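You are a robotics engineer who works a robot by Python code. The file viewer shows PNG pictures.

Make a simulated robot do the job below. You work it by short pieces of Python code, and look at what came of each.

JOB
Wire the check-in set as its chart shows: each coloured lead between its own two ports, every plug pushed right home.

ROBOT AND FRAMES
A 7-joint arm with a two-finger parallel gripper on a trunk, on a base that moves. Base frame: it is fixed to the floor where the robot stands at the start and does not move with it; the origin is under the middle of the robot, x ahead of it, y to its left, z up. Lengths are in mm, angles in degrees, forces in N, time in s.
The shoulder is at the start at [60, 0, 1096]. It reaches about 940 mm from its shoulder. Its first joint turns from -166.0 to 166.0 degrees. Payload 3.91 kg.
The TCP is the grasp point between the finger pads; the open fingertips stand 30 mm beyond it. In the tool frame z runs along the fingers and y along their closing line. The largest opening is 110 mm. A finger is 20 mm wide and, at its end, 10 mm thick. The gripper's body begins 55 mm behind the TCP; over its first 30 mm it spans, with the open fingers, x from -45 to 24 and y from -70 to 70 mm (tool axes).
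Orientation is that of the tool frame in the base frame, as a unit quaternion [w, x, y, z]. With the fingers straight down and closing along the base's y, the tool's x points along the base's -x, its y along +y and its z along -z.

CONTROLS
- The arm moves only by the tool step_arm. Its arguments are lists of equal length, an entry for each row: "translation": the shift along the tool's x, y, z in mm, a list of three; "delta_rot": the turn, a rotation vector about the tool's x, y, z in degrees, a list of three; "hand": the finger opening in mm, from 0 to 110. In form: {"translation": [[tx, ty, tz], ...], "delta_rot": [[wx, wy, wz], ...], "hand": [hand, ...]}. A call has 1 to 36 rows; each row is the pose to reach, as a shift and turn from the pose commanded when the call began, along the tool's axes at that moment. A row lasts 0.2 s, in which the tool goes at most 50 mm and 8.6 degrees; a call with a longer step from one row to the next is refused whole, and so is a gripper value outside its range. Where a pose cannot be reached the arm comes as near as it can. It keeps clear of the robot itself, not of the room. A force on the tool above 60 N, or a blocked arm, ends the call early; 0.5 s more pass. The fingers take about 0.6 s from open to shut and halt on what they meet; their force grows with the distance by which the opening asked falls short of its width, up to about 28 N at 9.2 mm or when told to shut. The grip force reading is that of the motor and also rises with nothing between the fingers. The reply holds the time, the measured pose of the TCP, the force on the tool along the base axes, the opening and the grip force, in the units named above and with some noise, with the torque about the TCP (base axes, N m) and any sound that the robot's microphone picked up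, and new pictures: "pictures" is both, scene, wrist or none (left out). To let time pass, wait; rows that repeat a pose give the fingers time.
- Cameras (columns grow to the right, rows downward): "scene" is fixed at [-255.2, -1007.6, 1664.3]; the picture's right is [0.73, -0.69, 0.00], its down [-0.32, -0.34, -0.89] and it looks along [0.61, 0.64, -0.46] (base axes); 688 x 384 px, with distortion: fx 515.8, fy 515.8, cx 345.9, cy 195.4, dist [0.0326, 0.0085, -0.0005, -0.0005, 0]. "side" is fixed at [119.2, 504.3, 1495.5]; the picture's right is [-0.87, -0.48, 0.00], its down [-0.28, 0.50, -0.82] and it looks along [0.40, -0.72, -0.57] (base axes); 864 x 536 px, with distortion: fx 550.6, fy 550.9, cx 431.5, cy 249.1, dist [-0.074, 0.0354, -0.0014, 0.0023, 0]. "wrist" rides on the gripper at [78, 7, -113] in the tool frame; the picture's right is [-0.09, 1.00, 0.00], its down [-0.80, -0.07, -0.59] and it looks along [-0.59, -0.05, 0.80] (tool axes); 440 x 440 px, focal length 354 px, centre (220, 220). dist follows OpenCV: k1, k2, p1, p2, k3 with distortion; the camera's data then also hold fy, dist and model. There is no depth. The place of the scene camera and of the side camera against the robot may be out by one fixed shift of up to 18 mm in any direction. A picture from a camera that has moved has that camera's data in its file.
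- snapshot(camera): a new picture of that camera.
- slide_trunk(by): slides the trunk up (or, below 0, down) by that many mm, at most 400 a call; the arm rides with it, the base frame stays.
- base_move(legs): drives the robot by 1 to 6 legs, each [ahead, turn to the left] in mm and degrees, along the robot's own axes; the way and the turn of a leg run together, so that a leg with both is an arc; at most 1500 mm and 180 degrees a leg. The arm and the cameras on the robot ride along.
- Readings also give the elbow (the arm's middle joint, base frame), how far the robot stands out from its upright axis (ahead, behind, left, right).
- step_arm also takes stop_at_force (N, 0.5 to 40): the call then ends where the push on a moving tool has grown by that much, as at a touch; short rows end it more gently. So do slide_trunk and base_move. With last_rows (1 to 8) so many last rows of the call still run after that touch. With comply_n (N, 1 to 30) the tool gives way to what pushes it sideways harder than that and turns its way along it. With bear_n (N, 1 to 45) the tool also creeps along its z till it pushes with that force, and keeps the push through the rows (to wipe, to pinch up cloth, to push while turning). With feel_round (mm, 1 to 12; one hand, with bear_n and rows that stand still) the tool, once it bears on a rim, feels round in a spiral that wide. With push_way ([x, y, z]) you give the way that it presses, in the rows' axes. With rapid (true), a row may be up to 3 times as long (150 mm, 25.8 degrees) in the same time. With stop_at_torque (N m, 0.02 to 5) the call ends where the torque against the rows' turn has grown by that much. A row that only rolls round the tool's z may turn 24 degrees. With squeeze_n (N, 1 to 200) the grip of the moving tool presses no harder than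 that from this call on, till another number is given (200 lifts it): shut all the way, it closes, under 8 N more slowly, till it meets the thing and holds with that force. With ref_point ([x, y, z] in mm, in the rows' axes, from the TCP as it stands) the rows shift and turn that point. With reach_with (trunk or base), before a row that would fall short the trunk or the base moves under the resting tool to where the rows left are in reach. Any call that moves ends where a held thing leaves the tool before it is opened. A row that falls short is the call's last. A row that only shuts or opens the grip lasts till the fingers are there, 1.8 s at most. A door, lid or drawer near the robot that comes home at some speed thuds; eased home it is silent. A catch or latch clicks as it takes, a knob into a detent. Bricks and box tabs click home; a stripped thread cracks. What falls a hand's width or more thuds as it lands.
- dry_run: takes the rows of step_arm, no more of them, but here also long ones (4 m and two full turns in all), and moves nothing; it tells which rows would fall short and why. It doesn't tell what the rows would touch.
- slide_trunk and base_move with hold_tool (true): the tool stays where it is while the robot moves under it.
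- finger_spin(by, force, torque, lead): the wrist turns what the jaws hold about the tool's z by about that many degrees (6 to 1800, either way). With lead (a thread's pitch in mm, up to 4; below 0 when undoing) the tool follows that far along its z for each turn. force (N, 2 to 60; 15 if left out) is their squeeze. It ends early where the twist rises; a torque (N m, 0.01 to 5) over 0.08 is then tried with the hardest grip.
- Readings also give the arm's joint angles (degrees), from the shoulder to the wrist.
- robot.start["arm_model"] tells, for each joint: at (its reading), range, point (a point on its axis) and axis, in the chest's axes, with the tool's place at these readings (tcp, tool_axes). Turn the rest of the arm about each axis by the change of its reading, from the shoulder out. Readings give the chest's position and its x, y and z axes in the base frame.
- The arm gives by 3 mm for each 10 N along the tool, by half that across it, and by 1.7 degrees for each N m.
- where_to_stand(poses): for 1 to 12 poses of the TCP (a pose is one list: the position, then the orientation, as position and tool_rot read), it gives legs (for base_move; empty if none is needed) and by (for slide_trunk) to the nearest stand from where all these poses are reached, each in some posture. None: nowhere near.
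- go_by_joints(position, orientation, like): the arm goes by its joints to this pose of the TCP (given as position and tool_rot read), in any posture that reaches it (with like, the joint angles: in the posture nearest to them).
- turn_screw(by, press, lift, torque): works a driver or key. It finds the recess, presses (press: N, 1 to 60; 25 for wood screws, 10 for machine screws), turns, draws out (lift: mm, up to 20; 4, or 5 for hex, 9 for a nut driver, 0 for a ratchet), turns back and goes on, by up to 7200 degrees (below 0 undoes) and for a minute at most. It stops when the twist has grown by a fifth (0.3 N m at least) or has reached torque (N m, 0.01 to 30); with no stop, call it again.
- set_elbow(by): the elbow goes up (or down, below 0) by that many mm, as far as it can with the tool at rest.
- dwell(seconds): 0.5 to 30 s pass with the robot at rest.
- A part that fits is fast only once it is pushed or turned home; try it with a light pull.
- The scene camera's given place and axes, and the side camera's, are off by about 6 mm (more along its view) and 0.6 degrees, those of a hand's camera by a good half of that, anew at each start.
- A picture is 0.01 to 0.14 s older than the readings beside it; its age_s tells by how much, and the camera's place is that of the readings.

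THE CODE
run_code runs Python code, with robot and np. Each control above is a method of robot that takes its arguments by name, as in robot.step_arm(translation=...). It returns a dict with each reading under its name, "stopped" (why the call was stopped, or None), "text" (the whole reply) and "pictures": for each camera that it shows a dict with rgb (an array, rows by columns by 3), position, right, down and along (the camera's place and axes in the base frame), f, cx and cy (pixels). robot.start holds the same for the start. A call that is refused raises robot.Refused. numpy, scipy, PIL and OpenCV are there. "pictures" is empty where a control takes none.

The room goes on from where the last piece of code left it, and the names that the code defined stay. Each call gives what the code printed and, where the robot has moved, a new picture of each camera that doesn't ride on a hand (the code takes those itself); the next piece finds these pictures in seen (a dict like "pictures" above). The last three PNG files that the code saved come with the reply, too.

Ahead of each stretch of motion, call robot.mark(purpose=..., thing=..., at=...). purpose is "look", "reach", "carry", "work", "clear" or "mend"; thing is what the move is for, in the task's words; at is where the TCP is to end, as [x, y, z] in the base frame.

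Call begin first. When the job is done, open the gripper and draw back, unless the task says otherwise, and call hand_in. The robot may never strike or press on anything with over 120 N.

Request:
begin()

```text
The code runs in /workdir/runs/start0.
time: 0.0
position: [223.0, -261.2, 1185.9]
tool_rot: [0.0, -0.001, 1.0, 0.0]
ft_force: [0.2, 0.0, 0.5]
torque: [-0.01, 0.01, -0.02]
grip_width: 110.2
grip_force: 0.0
joint angles: [6.5, -15.4, -42.5, 120.8, -11.0, 71.0, -44.4]
elbow: [-18.0, -18.0, 1468.4]
trunk travel left (down, up): [-541.0, 69.0]
robot x, y, heading: [1.7, -4.1, 0.1]
stands out: [278.0, 250.0, 258.0, 332.0]
chest position: [-0.4, -0.5, 1096.6]
chest axes: [[1.0, 0.0, 0.0], [0.0, 1.0, 0.0], [0.0, 0.0, 1.0]]
at 0 s; pictures: scene, side
```

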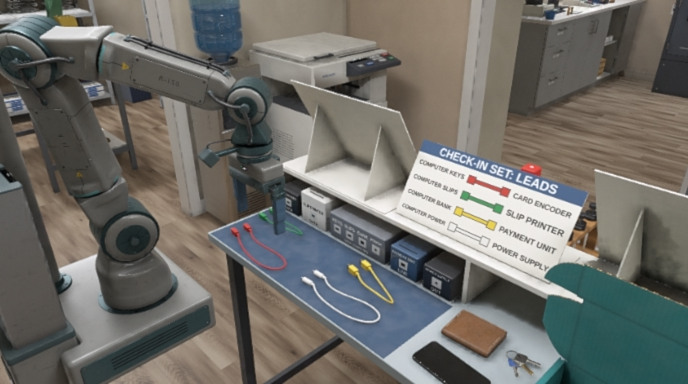

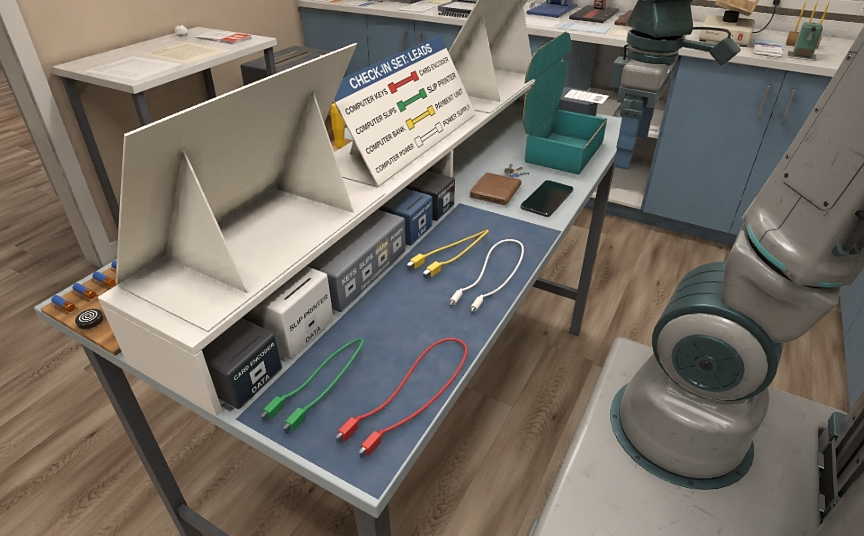

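```python
import cv2, json
from PIL import Image
s=robot.start
print(s.keys())
for k,v in s.items():
    if k not in('pictures',): print(k,v)
for k,p in s['pictures'].items():
    print(k,{a:b for a,b in p.items() if a!='rgb'})
def up(p,box,k,name):
    x0,y0,x1,y1=box
    im=p['rgb'] if isinstance(p,dict) else p
    im=cv2.resize(np.ascontiguousarray(im[y0:y1,x0:x1]),None,fx=k,fy=k,interpolation=cv2.INTER_CUBIC)
    Image.fromarray(im).save(name)
up(s['pictures']['side'],(190,150,560,480),4,'a.png')
up(s['pictures']['scene'],(200,130,600,350),4,'b.png')
w=robot.snapshot(camera='wrist')
print(w.keys())
print({a:b for a,b in w['pictures']['wrist'].items() if a!='rgb'})
up(w['pictures']['wrist'],(0,0,440,440),2,'c.png')
```

```text
dict_keys(['stopped', 'text', 'time', 'position', 'tool_rot', 'ft_force', 'torque', 'grip_width', 'grip_force', 'joint angles', 'elbow', 'trunk travel left (down, up)', 'robot x, y, heading', 'stands out', 'chest position', 'chest axes', 'pictures', 'arm_model'])
stopped None
text time: 0.0
position: [223.0, -261.2, 1185.9]
tool_rot: [0.0, -0.001, 1.0, 0.0]
ft_force: [0.2, 0.0, 0.5]
torque: [-0.01, 0.01, -0.02]
grip_width: 110.2
grip_force: 0.0
joint angles: [6.5, -15.4, -42.5, 120.8, -11.0, 71.0, -44.4]
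elbow: [-18.0, -18.0, 1468.4]
trunk travel left (down, up): [-541.0, 69.0]
robot x, y, heading: [1.7, -4.1, 0.1]
stands out: [278.0, 250.0, 258.0, 332.0]
chest position: [-0.4, -0.5, 1096.6]
chest axes: [[1.0, 0.0, 0.0], [0.0, 1.0, 0.0], [0.0, 0.0, 1.0]]
time 0.0
position [223.0, -261.2, 1185.9]
tool_rot [0.0, -0.001, 1.0, 0.0]
ft_force [0.2, 0.0, 0.5]
torque [-0.01, 0.01, -0.02]
grip_width 110.2
grip_force 0.0
joint angles [6.5, -15.4, -42.5, 120.8, -11.0, 71.0, -44.4]
elbow [-18.0, -18.0, 1468.4]
trunk travel left (down, up) [-541.0, 69.0]
robot x, y, heading [1.7, -4.1, 0.1]
stands out [278.0, 250.0, 258.0, 332.0]
chest position [-0.4, -0.5, 1096.6]
chest axes [[1.0, 0.0, 0.0], [0.0, 1.0, 0.0], [0.0, 0.0, 1.0]]
arm_model {'at': [6.49, -15.41, -42.55, 120.83, -10.96, 70.98, -44.37], 'range': [[-164.0, 164.0], [-84.0, 118.0], [-147.0, 147.0], [2.0, 147.0], [-164.0, 164.0], [-115.0, 115.0], [-172.0, 172.0]], 'point': [[60.0, 0.0, -159.9], [60.0, 0.0, 0.1], [29.9, 3.4, 110.0], [-16.5, -17.0, 373.8], [62.8, -104.7, 372.4], [223.6, -262.0, 294.8], [223.6, -262.0, 224.8]], 'axis': [[0.0, 0.0, -1.0], [0.113, 0.9936, 0.0], [-0.2641, 0.03, 0.964], [0.7309, 0.6584, 0.1797], [0.6757, -0.6612, -0.326], [0.6994, 0.7148, 0.0], [-0.0001, 0.0001, -1.0]], 'slides': [False, False, False, False, False, False, False], 'tcp': [223.6, -262.0, 89.8], 'tool_axes': [[-1.0, 0.0001, 0.0001], [0.0001, 1.0, 0.0001], [-0.0001, 0.0001, -1.0]]}
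scene {'position': array([ -255.2, -1007.6,  1664.3]), 'right': array([ 0.7269, -0.6868,  0.    ]), 'down': array([-0.3189, -0.3375, -0.8857]), 'along': array([ 0.6082,  0.6438, -0.4643]), 'f': 515.8, 'cx': 345.9, 'cy': 195.4, 'fy': 515.8, 'dist': array([ 0.0326,  0.0085, -0.0005, -0.0005,  0.    ]), 'model': 'radial', 'age_s': 0.078}
wrist {'position': array([ 146.4, -256.1, 1298.4]), 'right': array([8.95e-02, 9.96e-01, 4.00e-04]), 'down': array([ 0.8008, -0.0722,  0.5946]), 'along': array([ 0.5923, -0.0529, -0.804 ]), 'f': 354.1, 'cx': 220.0, 'cy': 220.0, 'age_s': 0.068}
side {'position': array([ 119.2,  504.3, 1495.5]), 'right': array([-0.8746, -0.4848,  0.    ]), 'down': array([-0.2769,  0.4995, -0.8209]), 'along': array([ 0.3979, -0.718 , -0.5711]), 'f': 550.6, 'cx': 431.5, 'cy': 249.1, 'fy': 550.9, 'dist': array([-0.074 ,  0.0354, -0.0014,  0.0023,  0.    ]), 'model': 'radial', 'age_s': 0.072}
dict_keys(['stopped', 'text', 'taken', 'pictures'])
{'position': array([ 146.4, -256.1, 1298.4]), 'right': array([8.95e-02, 9.96e-01, 4.00e-04]), 'down': array([ 0.8008, -0.0722,  0.5946]), 'along': array([ 0.5923, -0.0529, -0.804 ]), 'f': 354.1, 'cx': 220.0, 'cy': 220.0, 'age_s': 0.068}
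at 0 s; pictures: a.png, b.png, c.png
```

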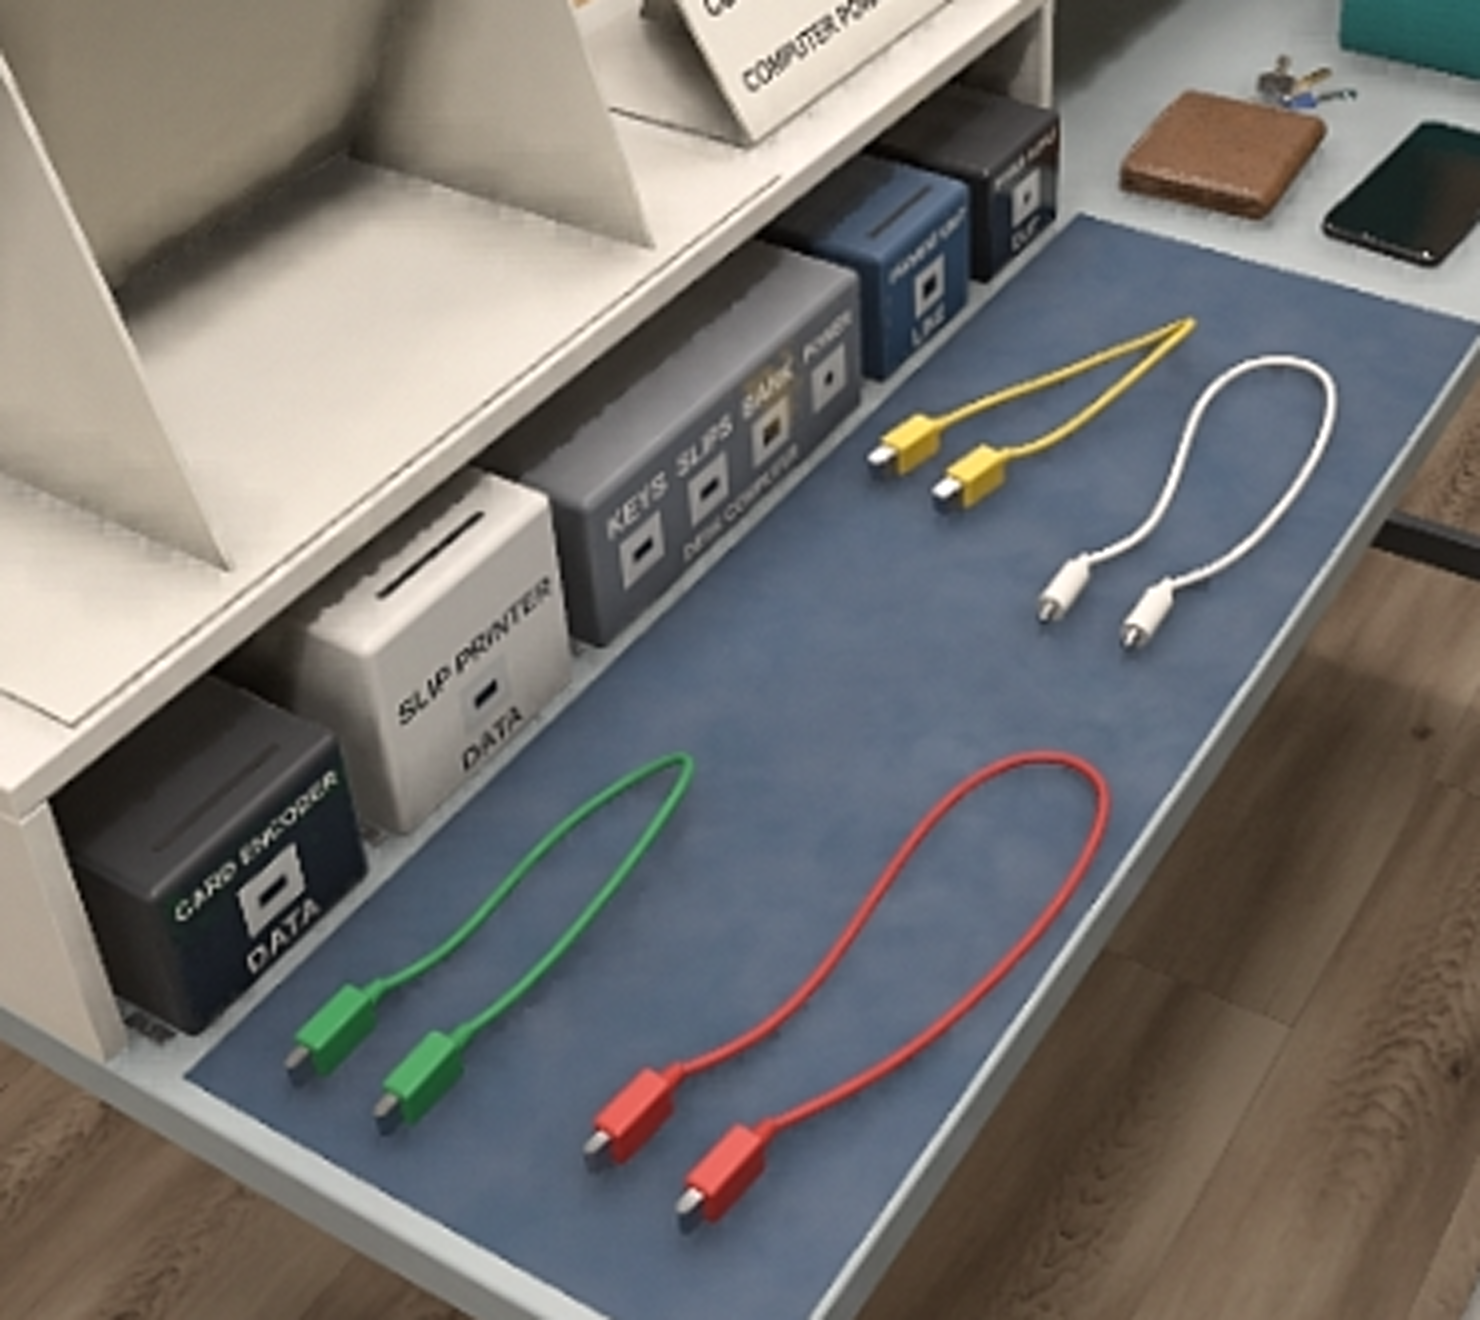

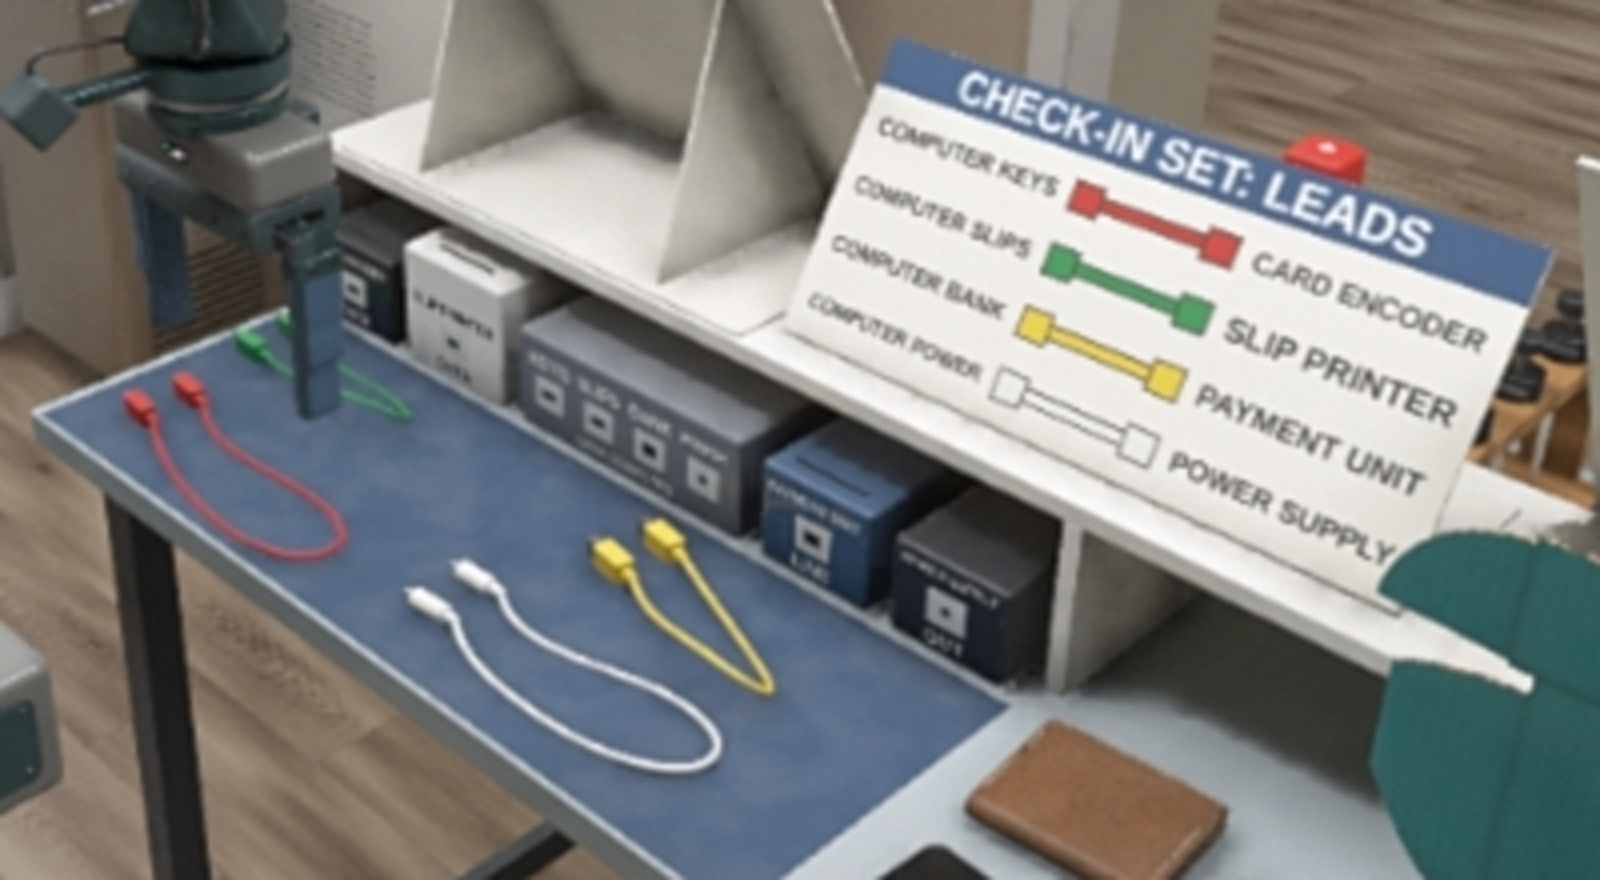

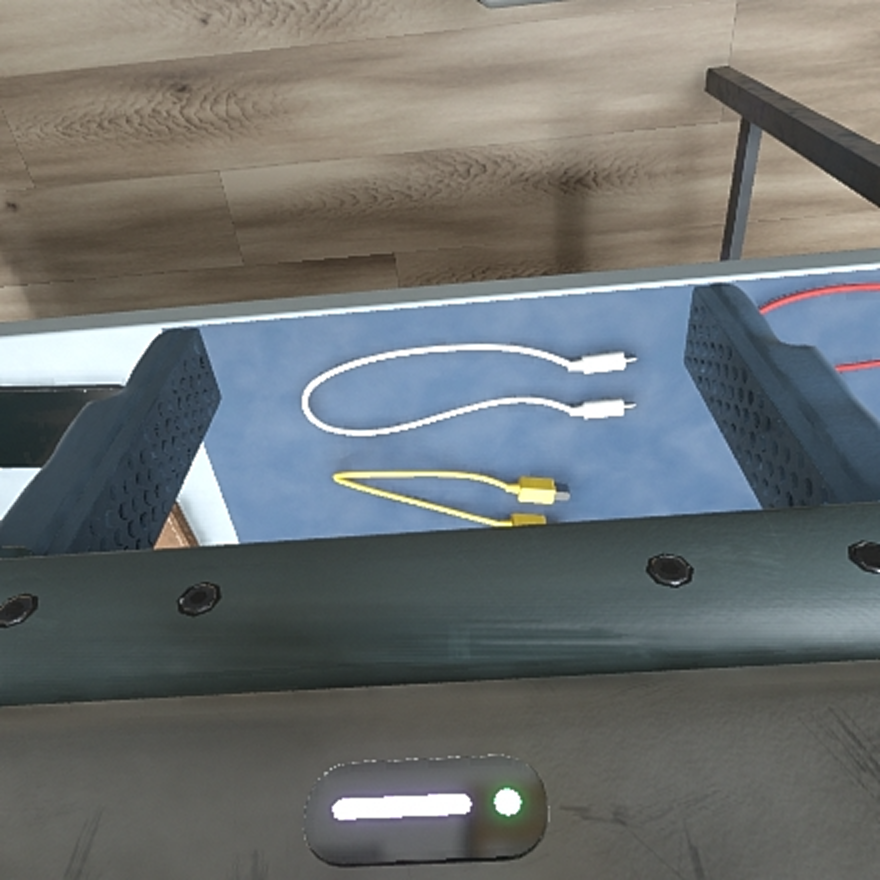

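```python
from scipy.spatial.transform import Rotation as Rot
from scipy.optimize import least_squares
np.set_printoptions(precision=2,suppress=True,linewidth=160)
def snap(cam,n=1):
    ims=[]
    for i in range(n):
        p=robot.snapshot(camera=cam)['pictures'][cam]; ims.append(p['rgb'].astype(np.float32))
    p=dict(p); p['rgb']=np.clip(np.mean(ims,0)+.5,0,255).astype(np.uint8); p['sd']=float(np.std(ims,0).mean())
    return p
def camR(p):
    M=np.array([p['right'],p['down'],p['along']],float)
    U,_,Vt=np.linalg.svd(M); return U@Vt
def Kof(p): return np.array([[p['f'],0,p['cx']],[0,p.get('fy',p['f']),p['cy']],[0,0,1.]])
def Dof(p): return np.array(p.get('dist',np.zeros(5)),float)
def proj(p,X):
    X=np.atleast_2d(np.array(X,float)); Xc=(X-p['position'])@camR(p).T
    uv,_=cv2.projectPoints(Xc.reshape(-1,1,3),np.zeros(3),np.zeros(3),Kof(p),Dof(p))
    return uv.reshape(-1,2)
def ray(p,uv):
    n=cv2.undistortPoints(np.array(uv,float).reshape(1,1,2),Kof(p),Dof(p)).ravel()
    d=camR(p).T@np.array([n[0],n[1],1]); return d/np.linalg.norm(d)
def onplane(p,uv,val,ax=2):
    d=ray(p,uv); o=np.array(p['position'],float); return o+d*(val-o[ax])/d[ax]
def tri(obs):
    A=np.zeros((3,3));b=np.zeros(3)
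    for p,uv in obs:
        d=ray(p,uv);M=np.eye(3)-np.outer(d,d);A+=M;b+=M@p['position']
    X=np.linalg.solve(A,b)
    return X,[ (proj(p,X)[0]-uv).round(1) for p,uv in obs]
def zoom(p,box,k,name=None,grid=10,pts=None,gamma=1):
    x0,y0,x1,y1=box
    im=p['rgb'] if isinstance(p,dict) else p
    im=cv2.resize(np.ascontiguousarray(im[y0:y1,x0:x1]),None,fx=k,fy=k,interpolation=cv2.INTER_CUBIC)
    if gamma!=1: im=(255*(im/255.)**gamma).astype(np.uint8)
    if grid:
        for x in range((x0//grid+1)*grid,x1,grid):
            X=int((x-x0+.5)*k); cv2.line(im,(X,0),(X,8),(255,255,0),1); cv2.putText(im,str(x),(X-12,20),0,.4,(255,255,0),1)
        for y in range((y0//grid+1)*grid,y1,grid):
            Y=int((y-y0+.5)*k); cv2.line(im,(0,Y),(8,Y),(255,255,0),1); cv2.putText(im,str(y),(10,Y+4),0,.4,(255,255,0),1)
    if pts is not None:
        for u,v in pts:
            cv2.drawMarker(im,(int((u-x0+.5)*k),int((v-y0+.5)*k)),(255,0,255),cv2.MARKER_CROSS,9,1)
    if name: Image.fromarray(im).save(name)
    return im
S0=snap('side',8);C0=snap('scene',8);W0=snap('wrist',6)
print(S0['sd'],C0['sd'],W0['sd'])
zoom(S0,(200,260,400,470),7,'a.png')
zoom(S0,(320,160,530,330),7,'b.png')
zoom(C0,(270,170,470,320),7,'c.png')
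```

```text
0.7048384547233582 0.6945019960403442 3.9464962482452393
at 0 s; pictures: a.png, b.png, c.png
```

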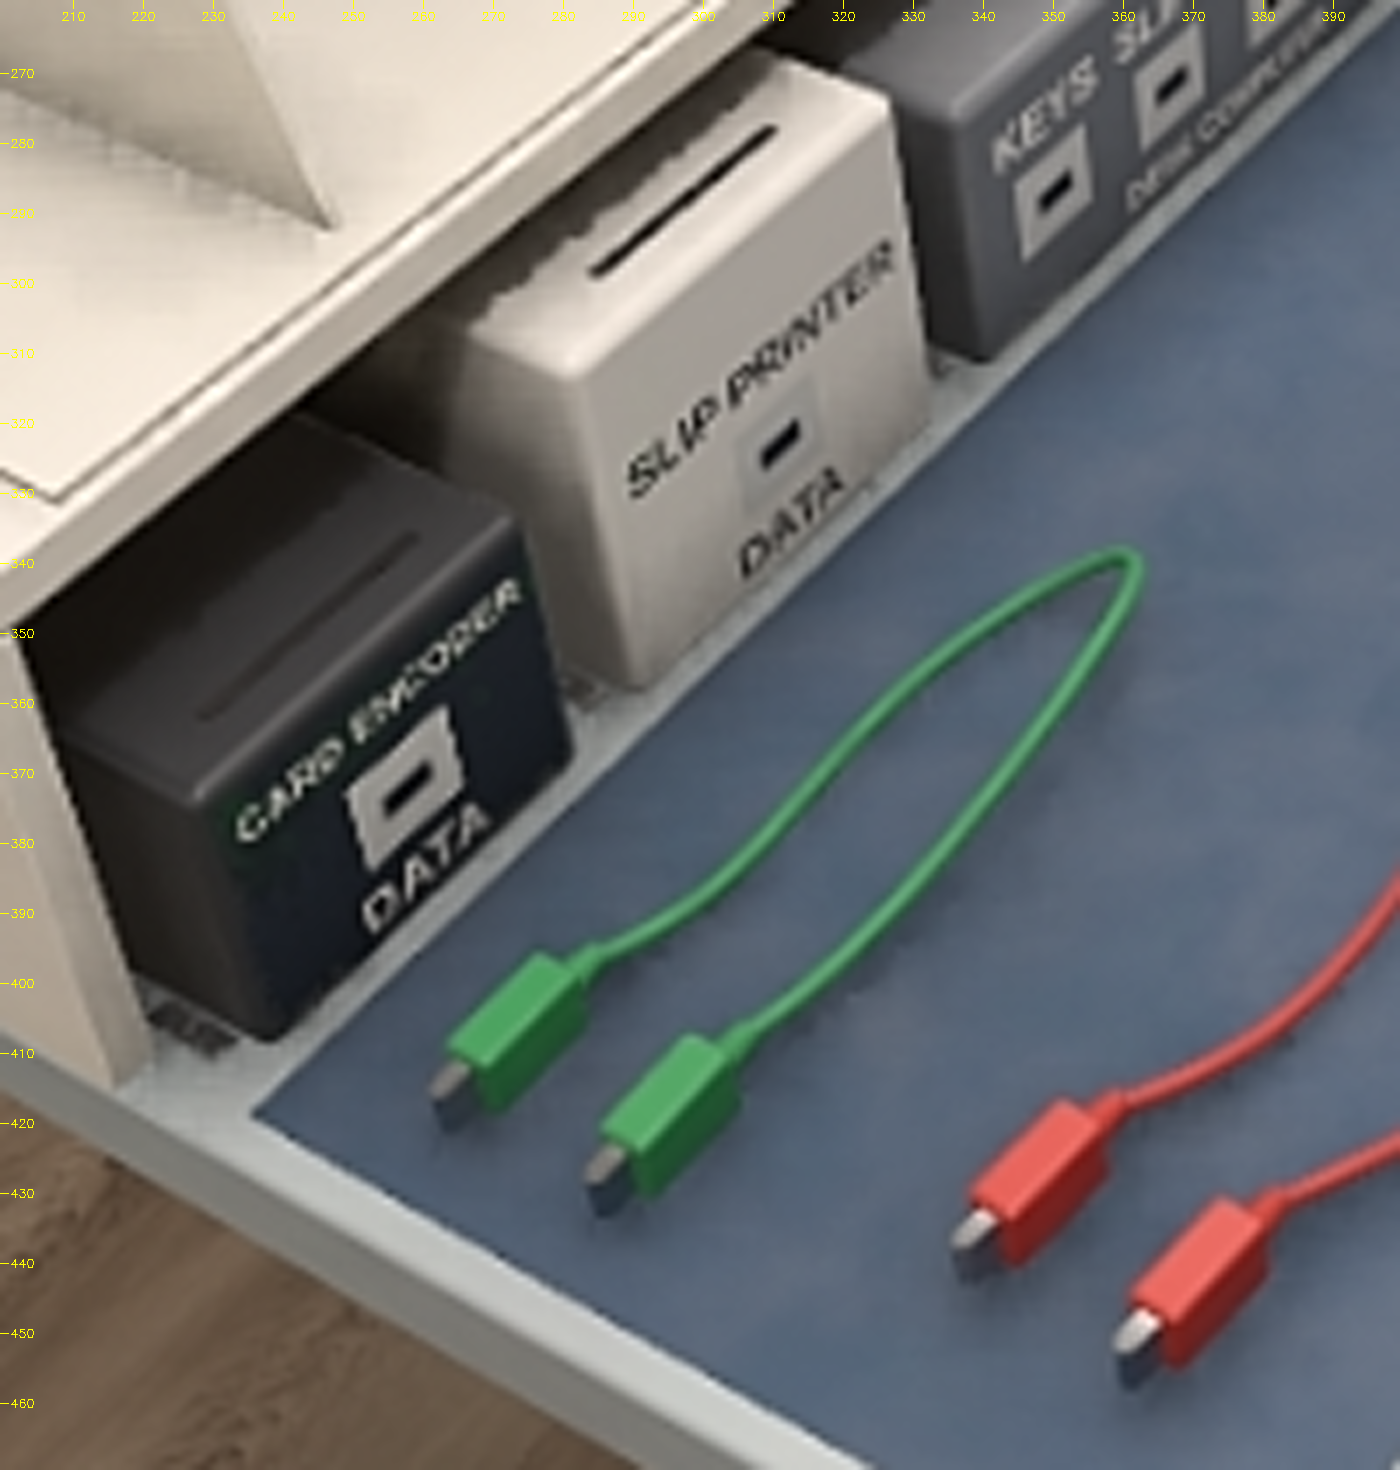

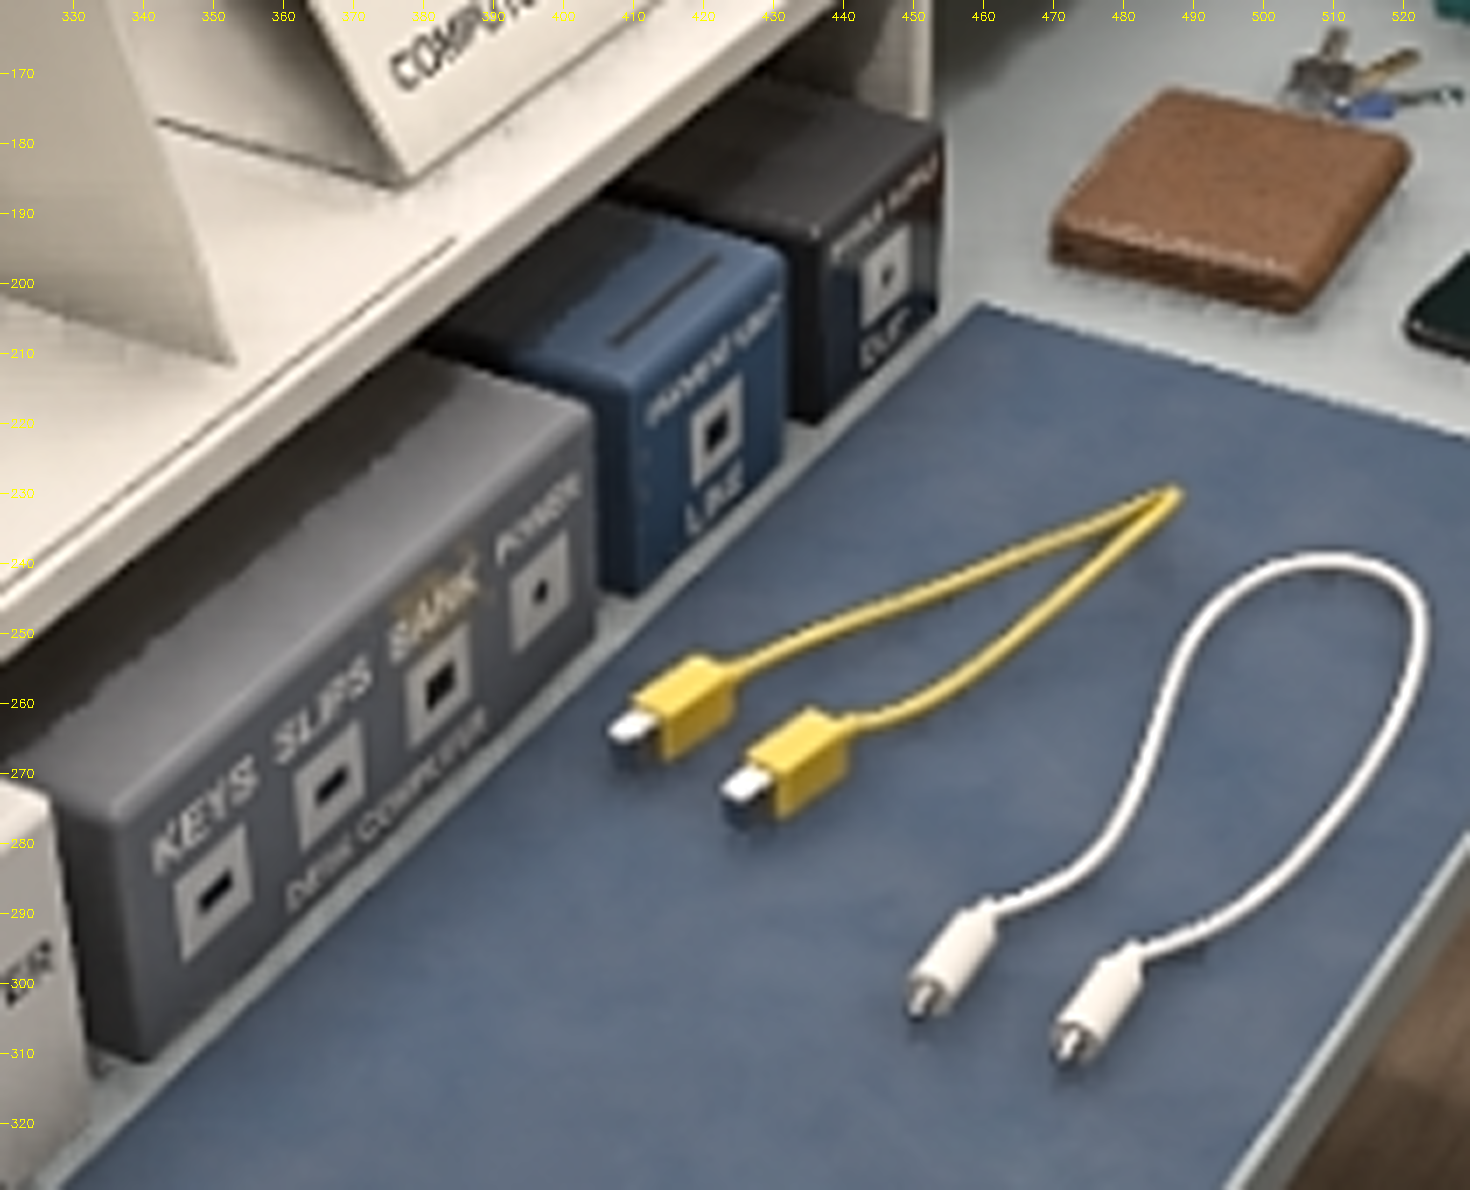

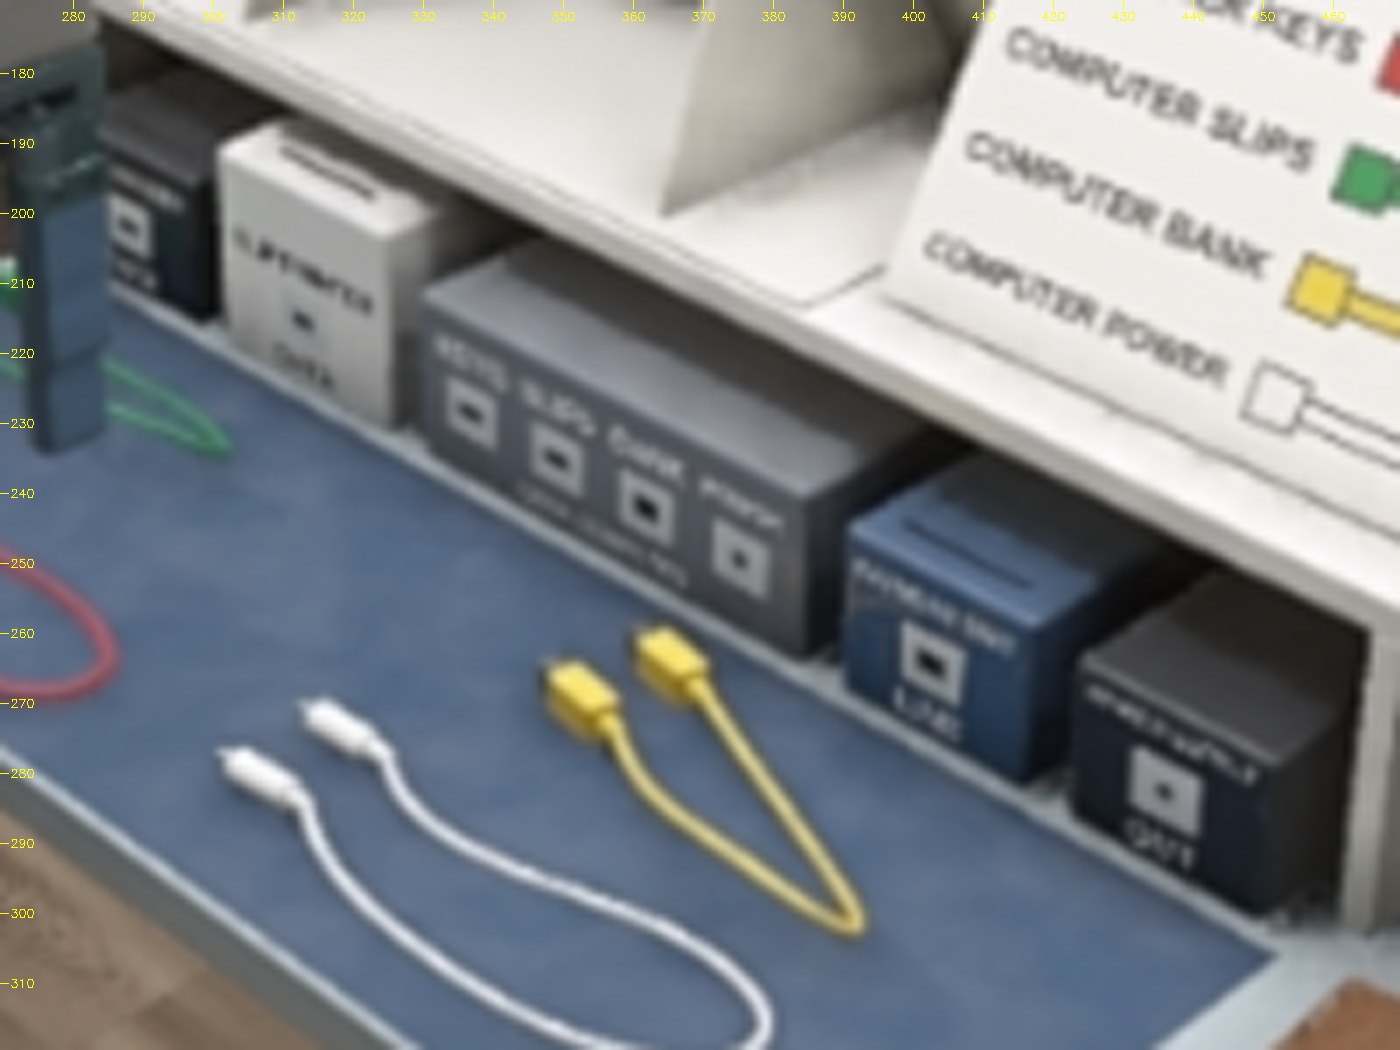

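```python
def zp(box,k,X,Y): return np.array([box[0]+X/k-.5,box[1]+Y/k-.5])
A=lambda X,Y: zp((200,260),7,X,Y); B=lambda X,Y: zp((320,160),7,X,Y); Cc=lambda X,Y: zp((270,170),7,X,Y)
PO={'enc':(A(407,789),Cc(129,226)),'prn':(A(781,444),Cc(302,320)),'keys':(B(215,894),Cc(472,413)),'slips':(B(332,787),Cc(557,459)),'bank':(B(440,687),Cc(646,508)),'power':(B(541,593),Cc(740,559)),'pay':(B(717,431),Cc(932,663)),'psu':(B(886,274),Cc(1165,791)),
'matcorner':(B(980,301),Cc(1281,955)),'yloop':(B(1177,492),Cc(857,927)),'gusset':(B(234,364),Cc(663,216)),'chart':(B(403,186),Cc(881,294)),
'y1':(B(686,706),Cc(672,664)),'y2':(B(799,762),Cc(582,700)),'w1':(B(955,955),Cc(338,726)),'w2':(B(1101,1003),Cc(262,775))}
for k,(a,b) in PO.items(): print(k,*tri([(S0,a),(C0,b)]))
zoom(S0,(250,385,400,465),10,'a.png')
zoom(W0,(140,150,340,280),7,'b.png')
zoom(C0,(200,195,300,275),12,'c.png')
```

```text
enc [596.19 152.93 898.54] [array([2.7, 3.5]), array([ 1.2, -1.6])]
prn [595.47  32.68 899.73] [array([2.1, 2.8]), array([ 1.1, -1.5])]
keys [596.16 -73.06 898.93] [array([1.6, 2.1]), array([ 0.9, -1.3])]
slips [ 595.96 -123.1   899.28] [array([1.3, 1.9]), array([ 0.9, -1.2])]
bank [ 595.98 -173.19  899.38] [array([1.2, 1.7]), array([ 0.8, -1.1])]
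power [ 596.14 -223.5   899.6 ] [array([1.1, 1.5]), array([ 0.8, -1.1])]
pay [ 596.19 -319.42  900.07] [array([0.8, 1.1]), array([ 0.6, -0.9])]
psu [ 596.43 -424.87  900.29] [array([0.6, 0.9]), array([ 0.6, -0.8])]
matcorner [ 591.21 -480.91  864.59] [array([0.4, 0.6]), array([ 0.4, -0.6])]
yloop [ 480.49 -386.09  880.35] [array([-0., -0.]), array([-0.,  0.])]
gusset [ 631.74 -143.83 1003.88] [array([1.1, 1.7]), array([ 0.6, -1.1])]
chart [ 647.66 -242.46 1003.11] [array([0.9, 1.4]), array([ 0.6, -1. ])]
y1 [ 554.17 -228.87  873.49] [array([0.9, 1.2]), array([ 0.7, -0.9])]
y2 [ 514.51 -221.59  873.15] [array([1.1, 1.4]), array([ 0.8, -1. ])]
w1 [ 440.56 -170.24  872.09] [array([1.7, 2. ]), array([ 1.2, -1.3])]
w2 [ 401.66 -173.02  870.88] [array([1.5, 1.7]), array([ 1.1, -1.1])]
at 0 s; pictures: a.png, b.png, c.png
```

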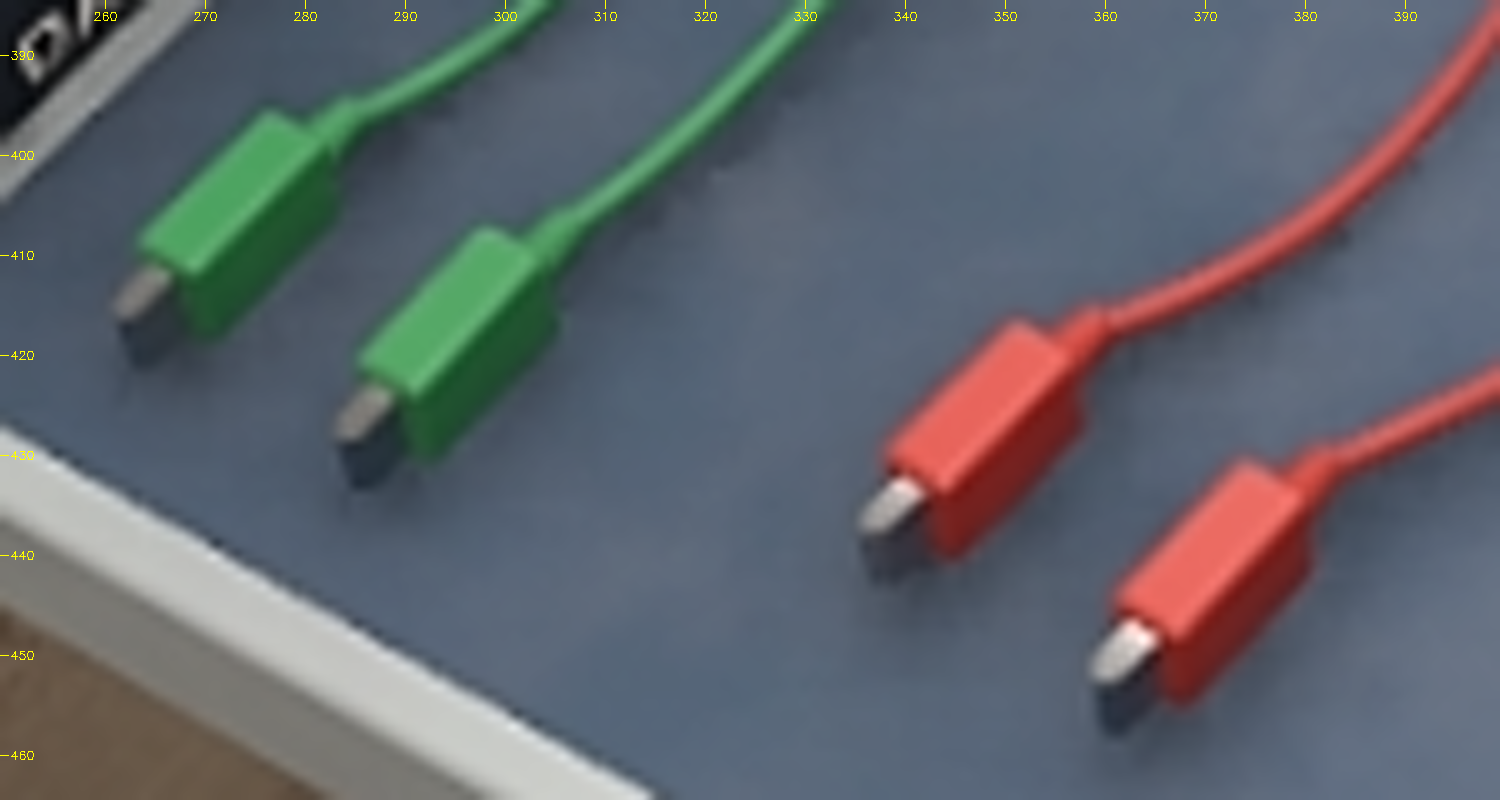

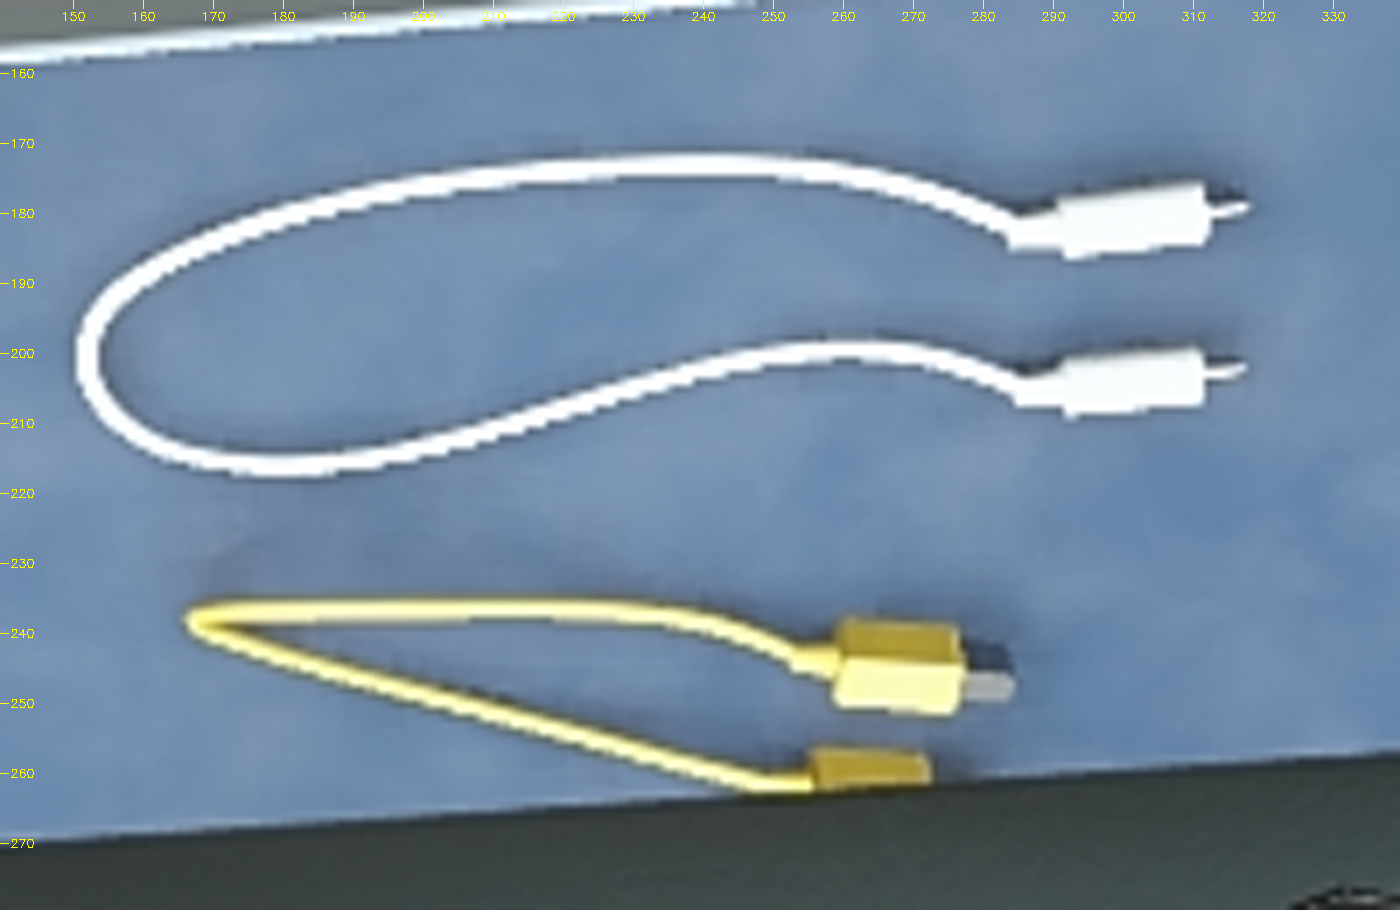

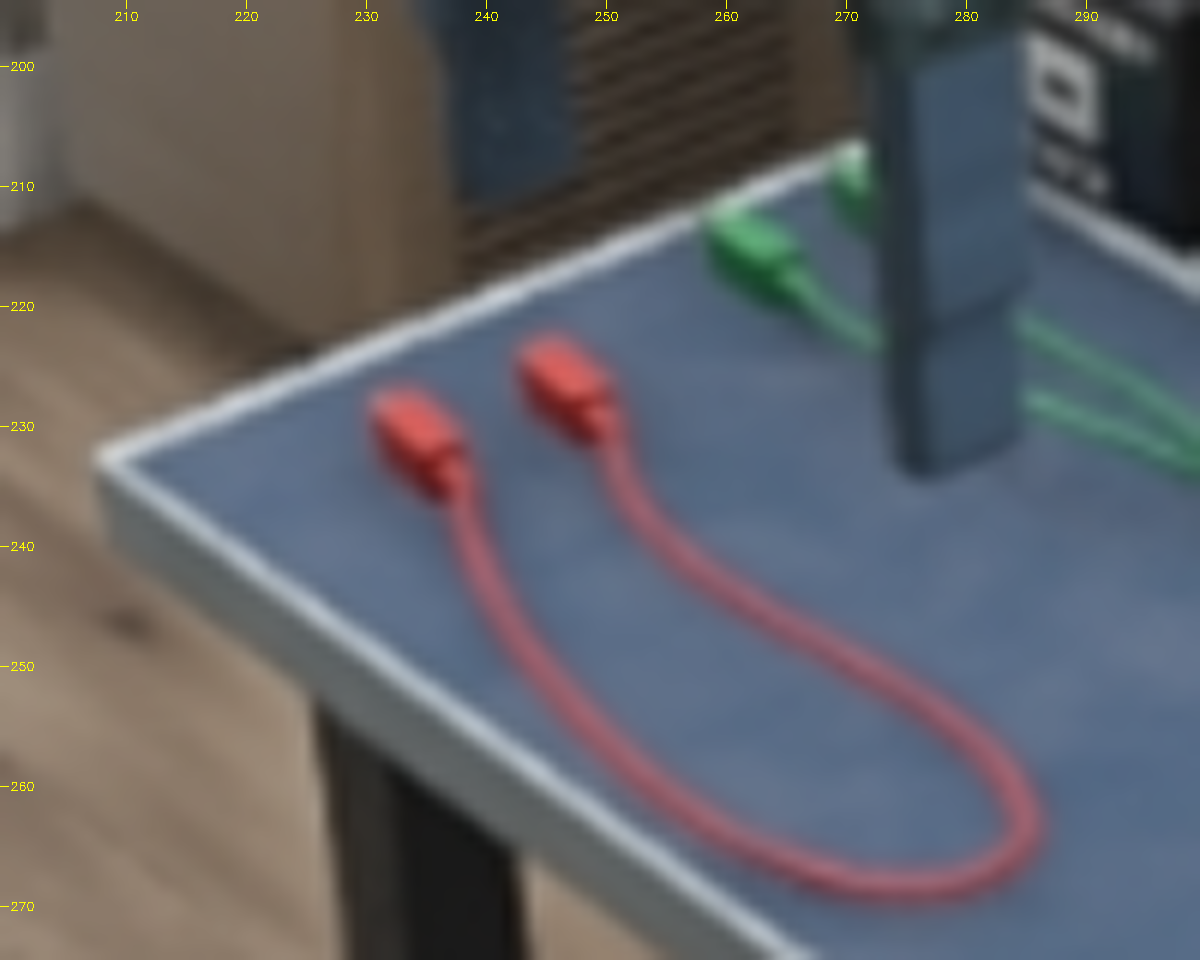

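```python
D=lambda X,Y: zp((250,385),10,X,Y)
for nm,bot,top in [('g2',[(431,464),(559,325)],[(414,394),(541,258),(358,362),(487,227)]),('r2',[(1186,708),(1313,568)],[(1173,640),(1303,493),(1113,606),(1247,459)])]:
    b=[onplane(S0,D(*q),862) for q in bot]; print(nm,b)
    for i in range(2):
        f=lambda h: proj(S0,b[i]+[0,0,h[0]])[0]-D(*top[i])
        r=least_squares(f,[10]); print(r.x,r.fun)
    print([onplane(S0,D(*q),862+r.x[0]) for q in top])
for q in [(381,797),(428,761),(433,780),(386,816),(345,788),(444,705),(466,785),(370,870)]: print(onplane(S0,A(*q),596))
zoom(S0,(235,350,280,395),20,'a.png',grid=5)
zoom(S0,(340,235,410,300),18,'b.png',grid=5)
zoom(S0,(400,245,490,320),14,'c.png',grid=5)
```

```text
g2 [array([515.54, 185.05, 862.  ]), array([515.28, 157.65, 862.  ])]
[15.33] [-0.02  0.  ]
[14.83] [ 0.33 -0.07]
[array([515.84, 184.77, 876.83]), array([515.6 , 157.97, 876.83]), array([526.08, 184.49, 876.83]), array([525.73, 157.52, 876.83])]
r2 [array([402.95, 165.53, 862.  ]), array([400.29, 138.89, 862.  ])]
[15.08] [ 0.48 -0.06]
[16.48] [ 0.3  -0.03]
[array([402.8 , 166.68, 878.48]), array([400.61, 139.13, 878.48]), array([412.58, 166.24, 878.48]), array([410.16, 138.24, 878.48])]
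[854.93 -23.29 596.  ]
[852.64 -42.01 596.  ]
[845.66 -36.79 596.  ]
[848.   -18.22 596.  ]
[867.47 -20.41 596.  ]
[865.04 -62.66 596.  ]
[835.15 -40.41 596.  ]
[836.8    0.58 596.  ]
at 0 s; pictures: a.png, b.png, c.png
```

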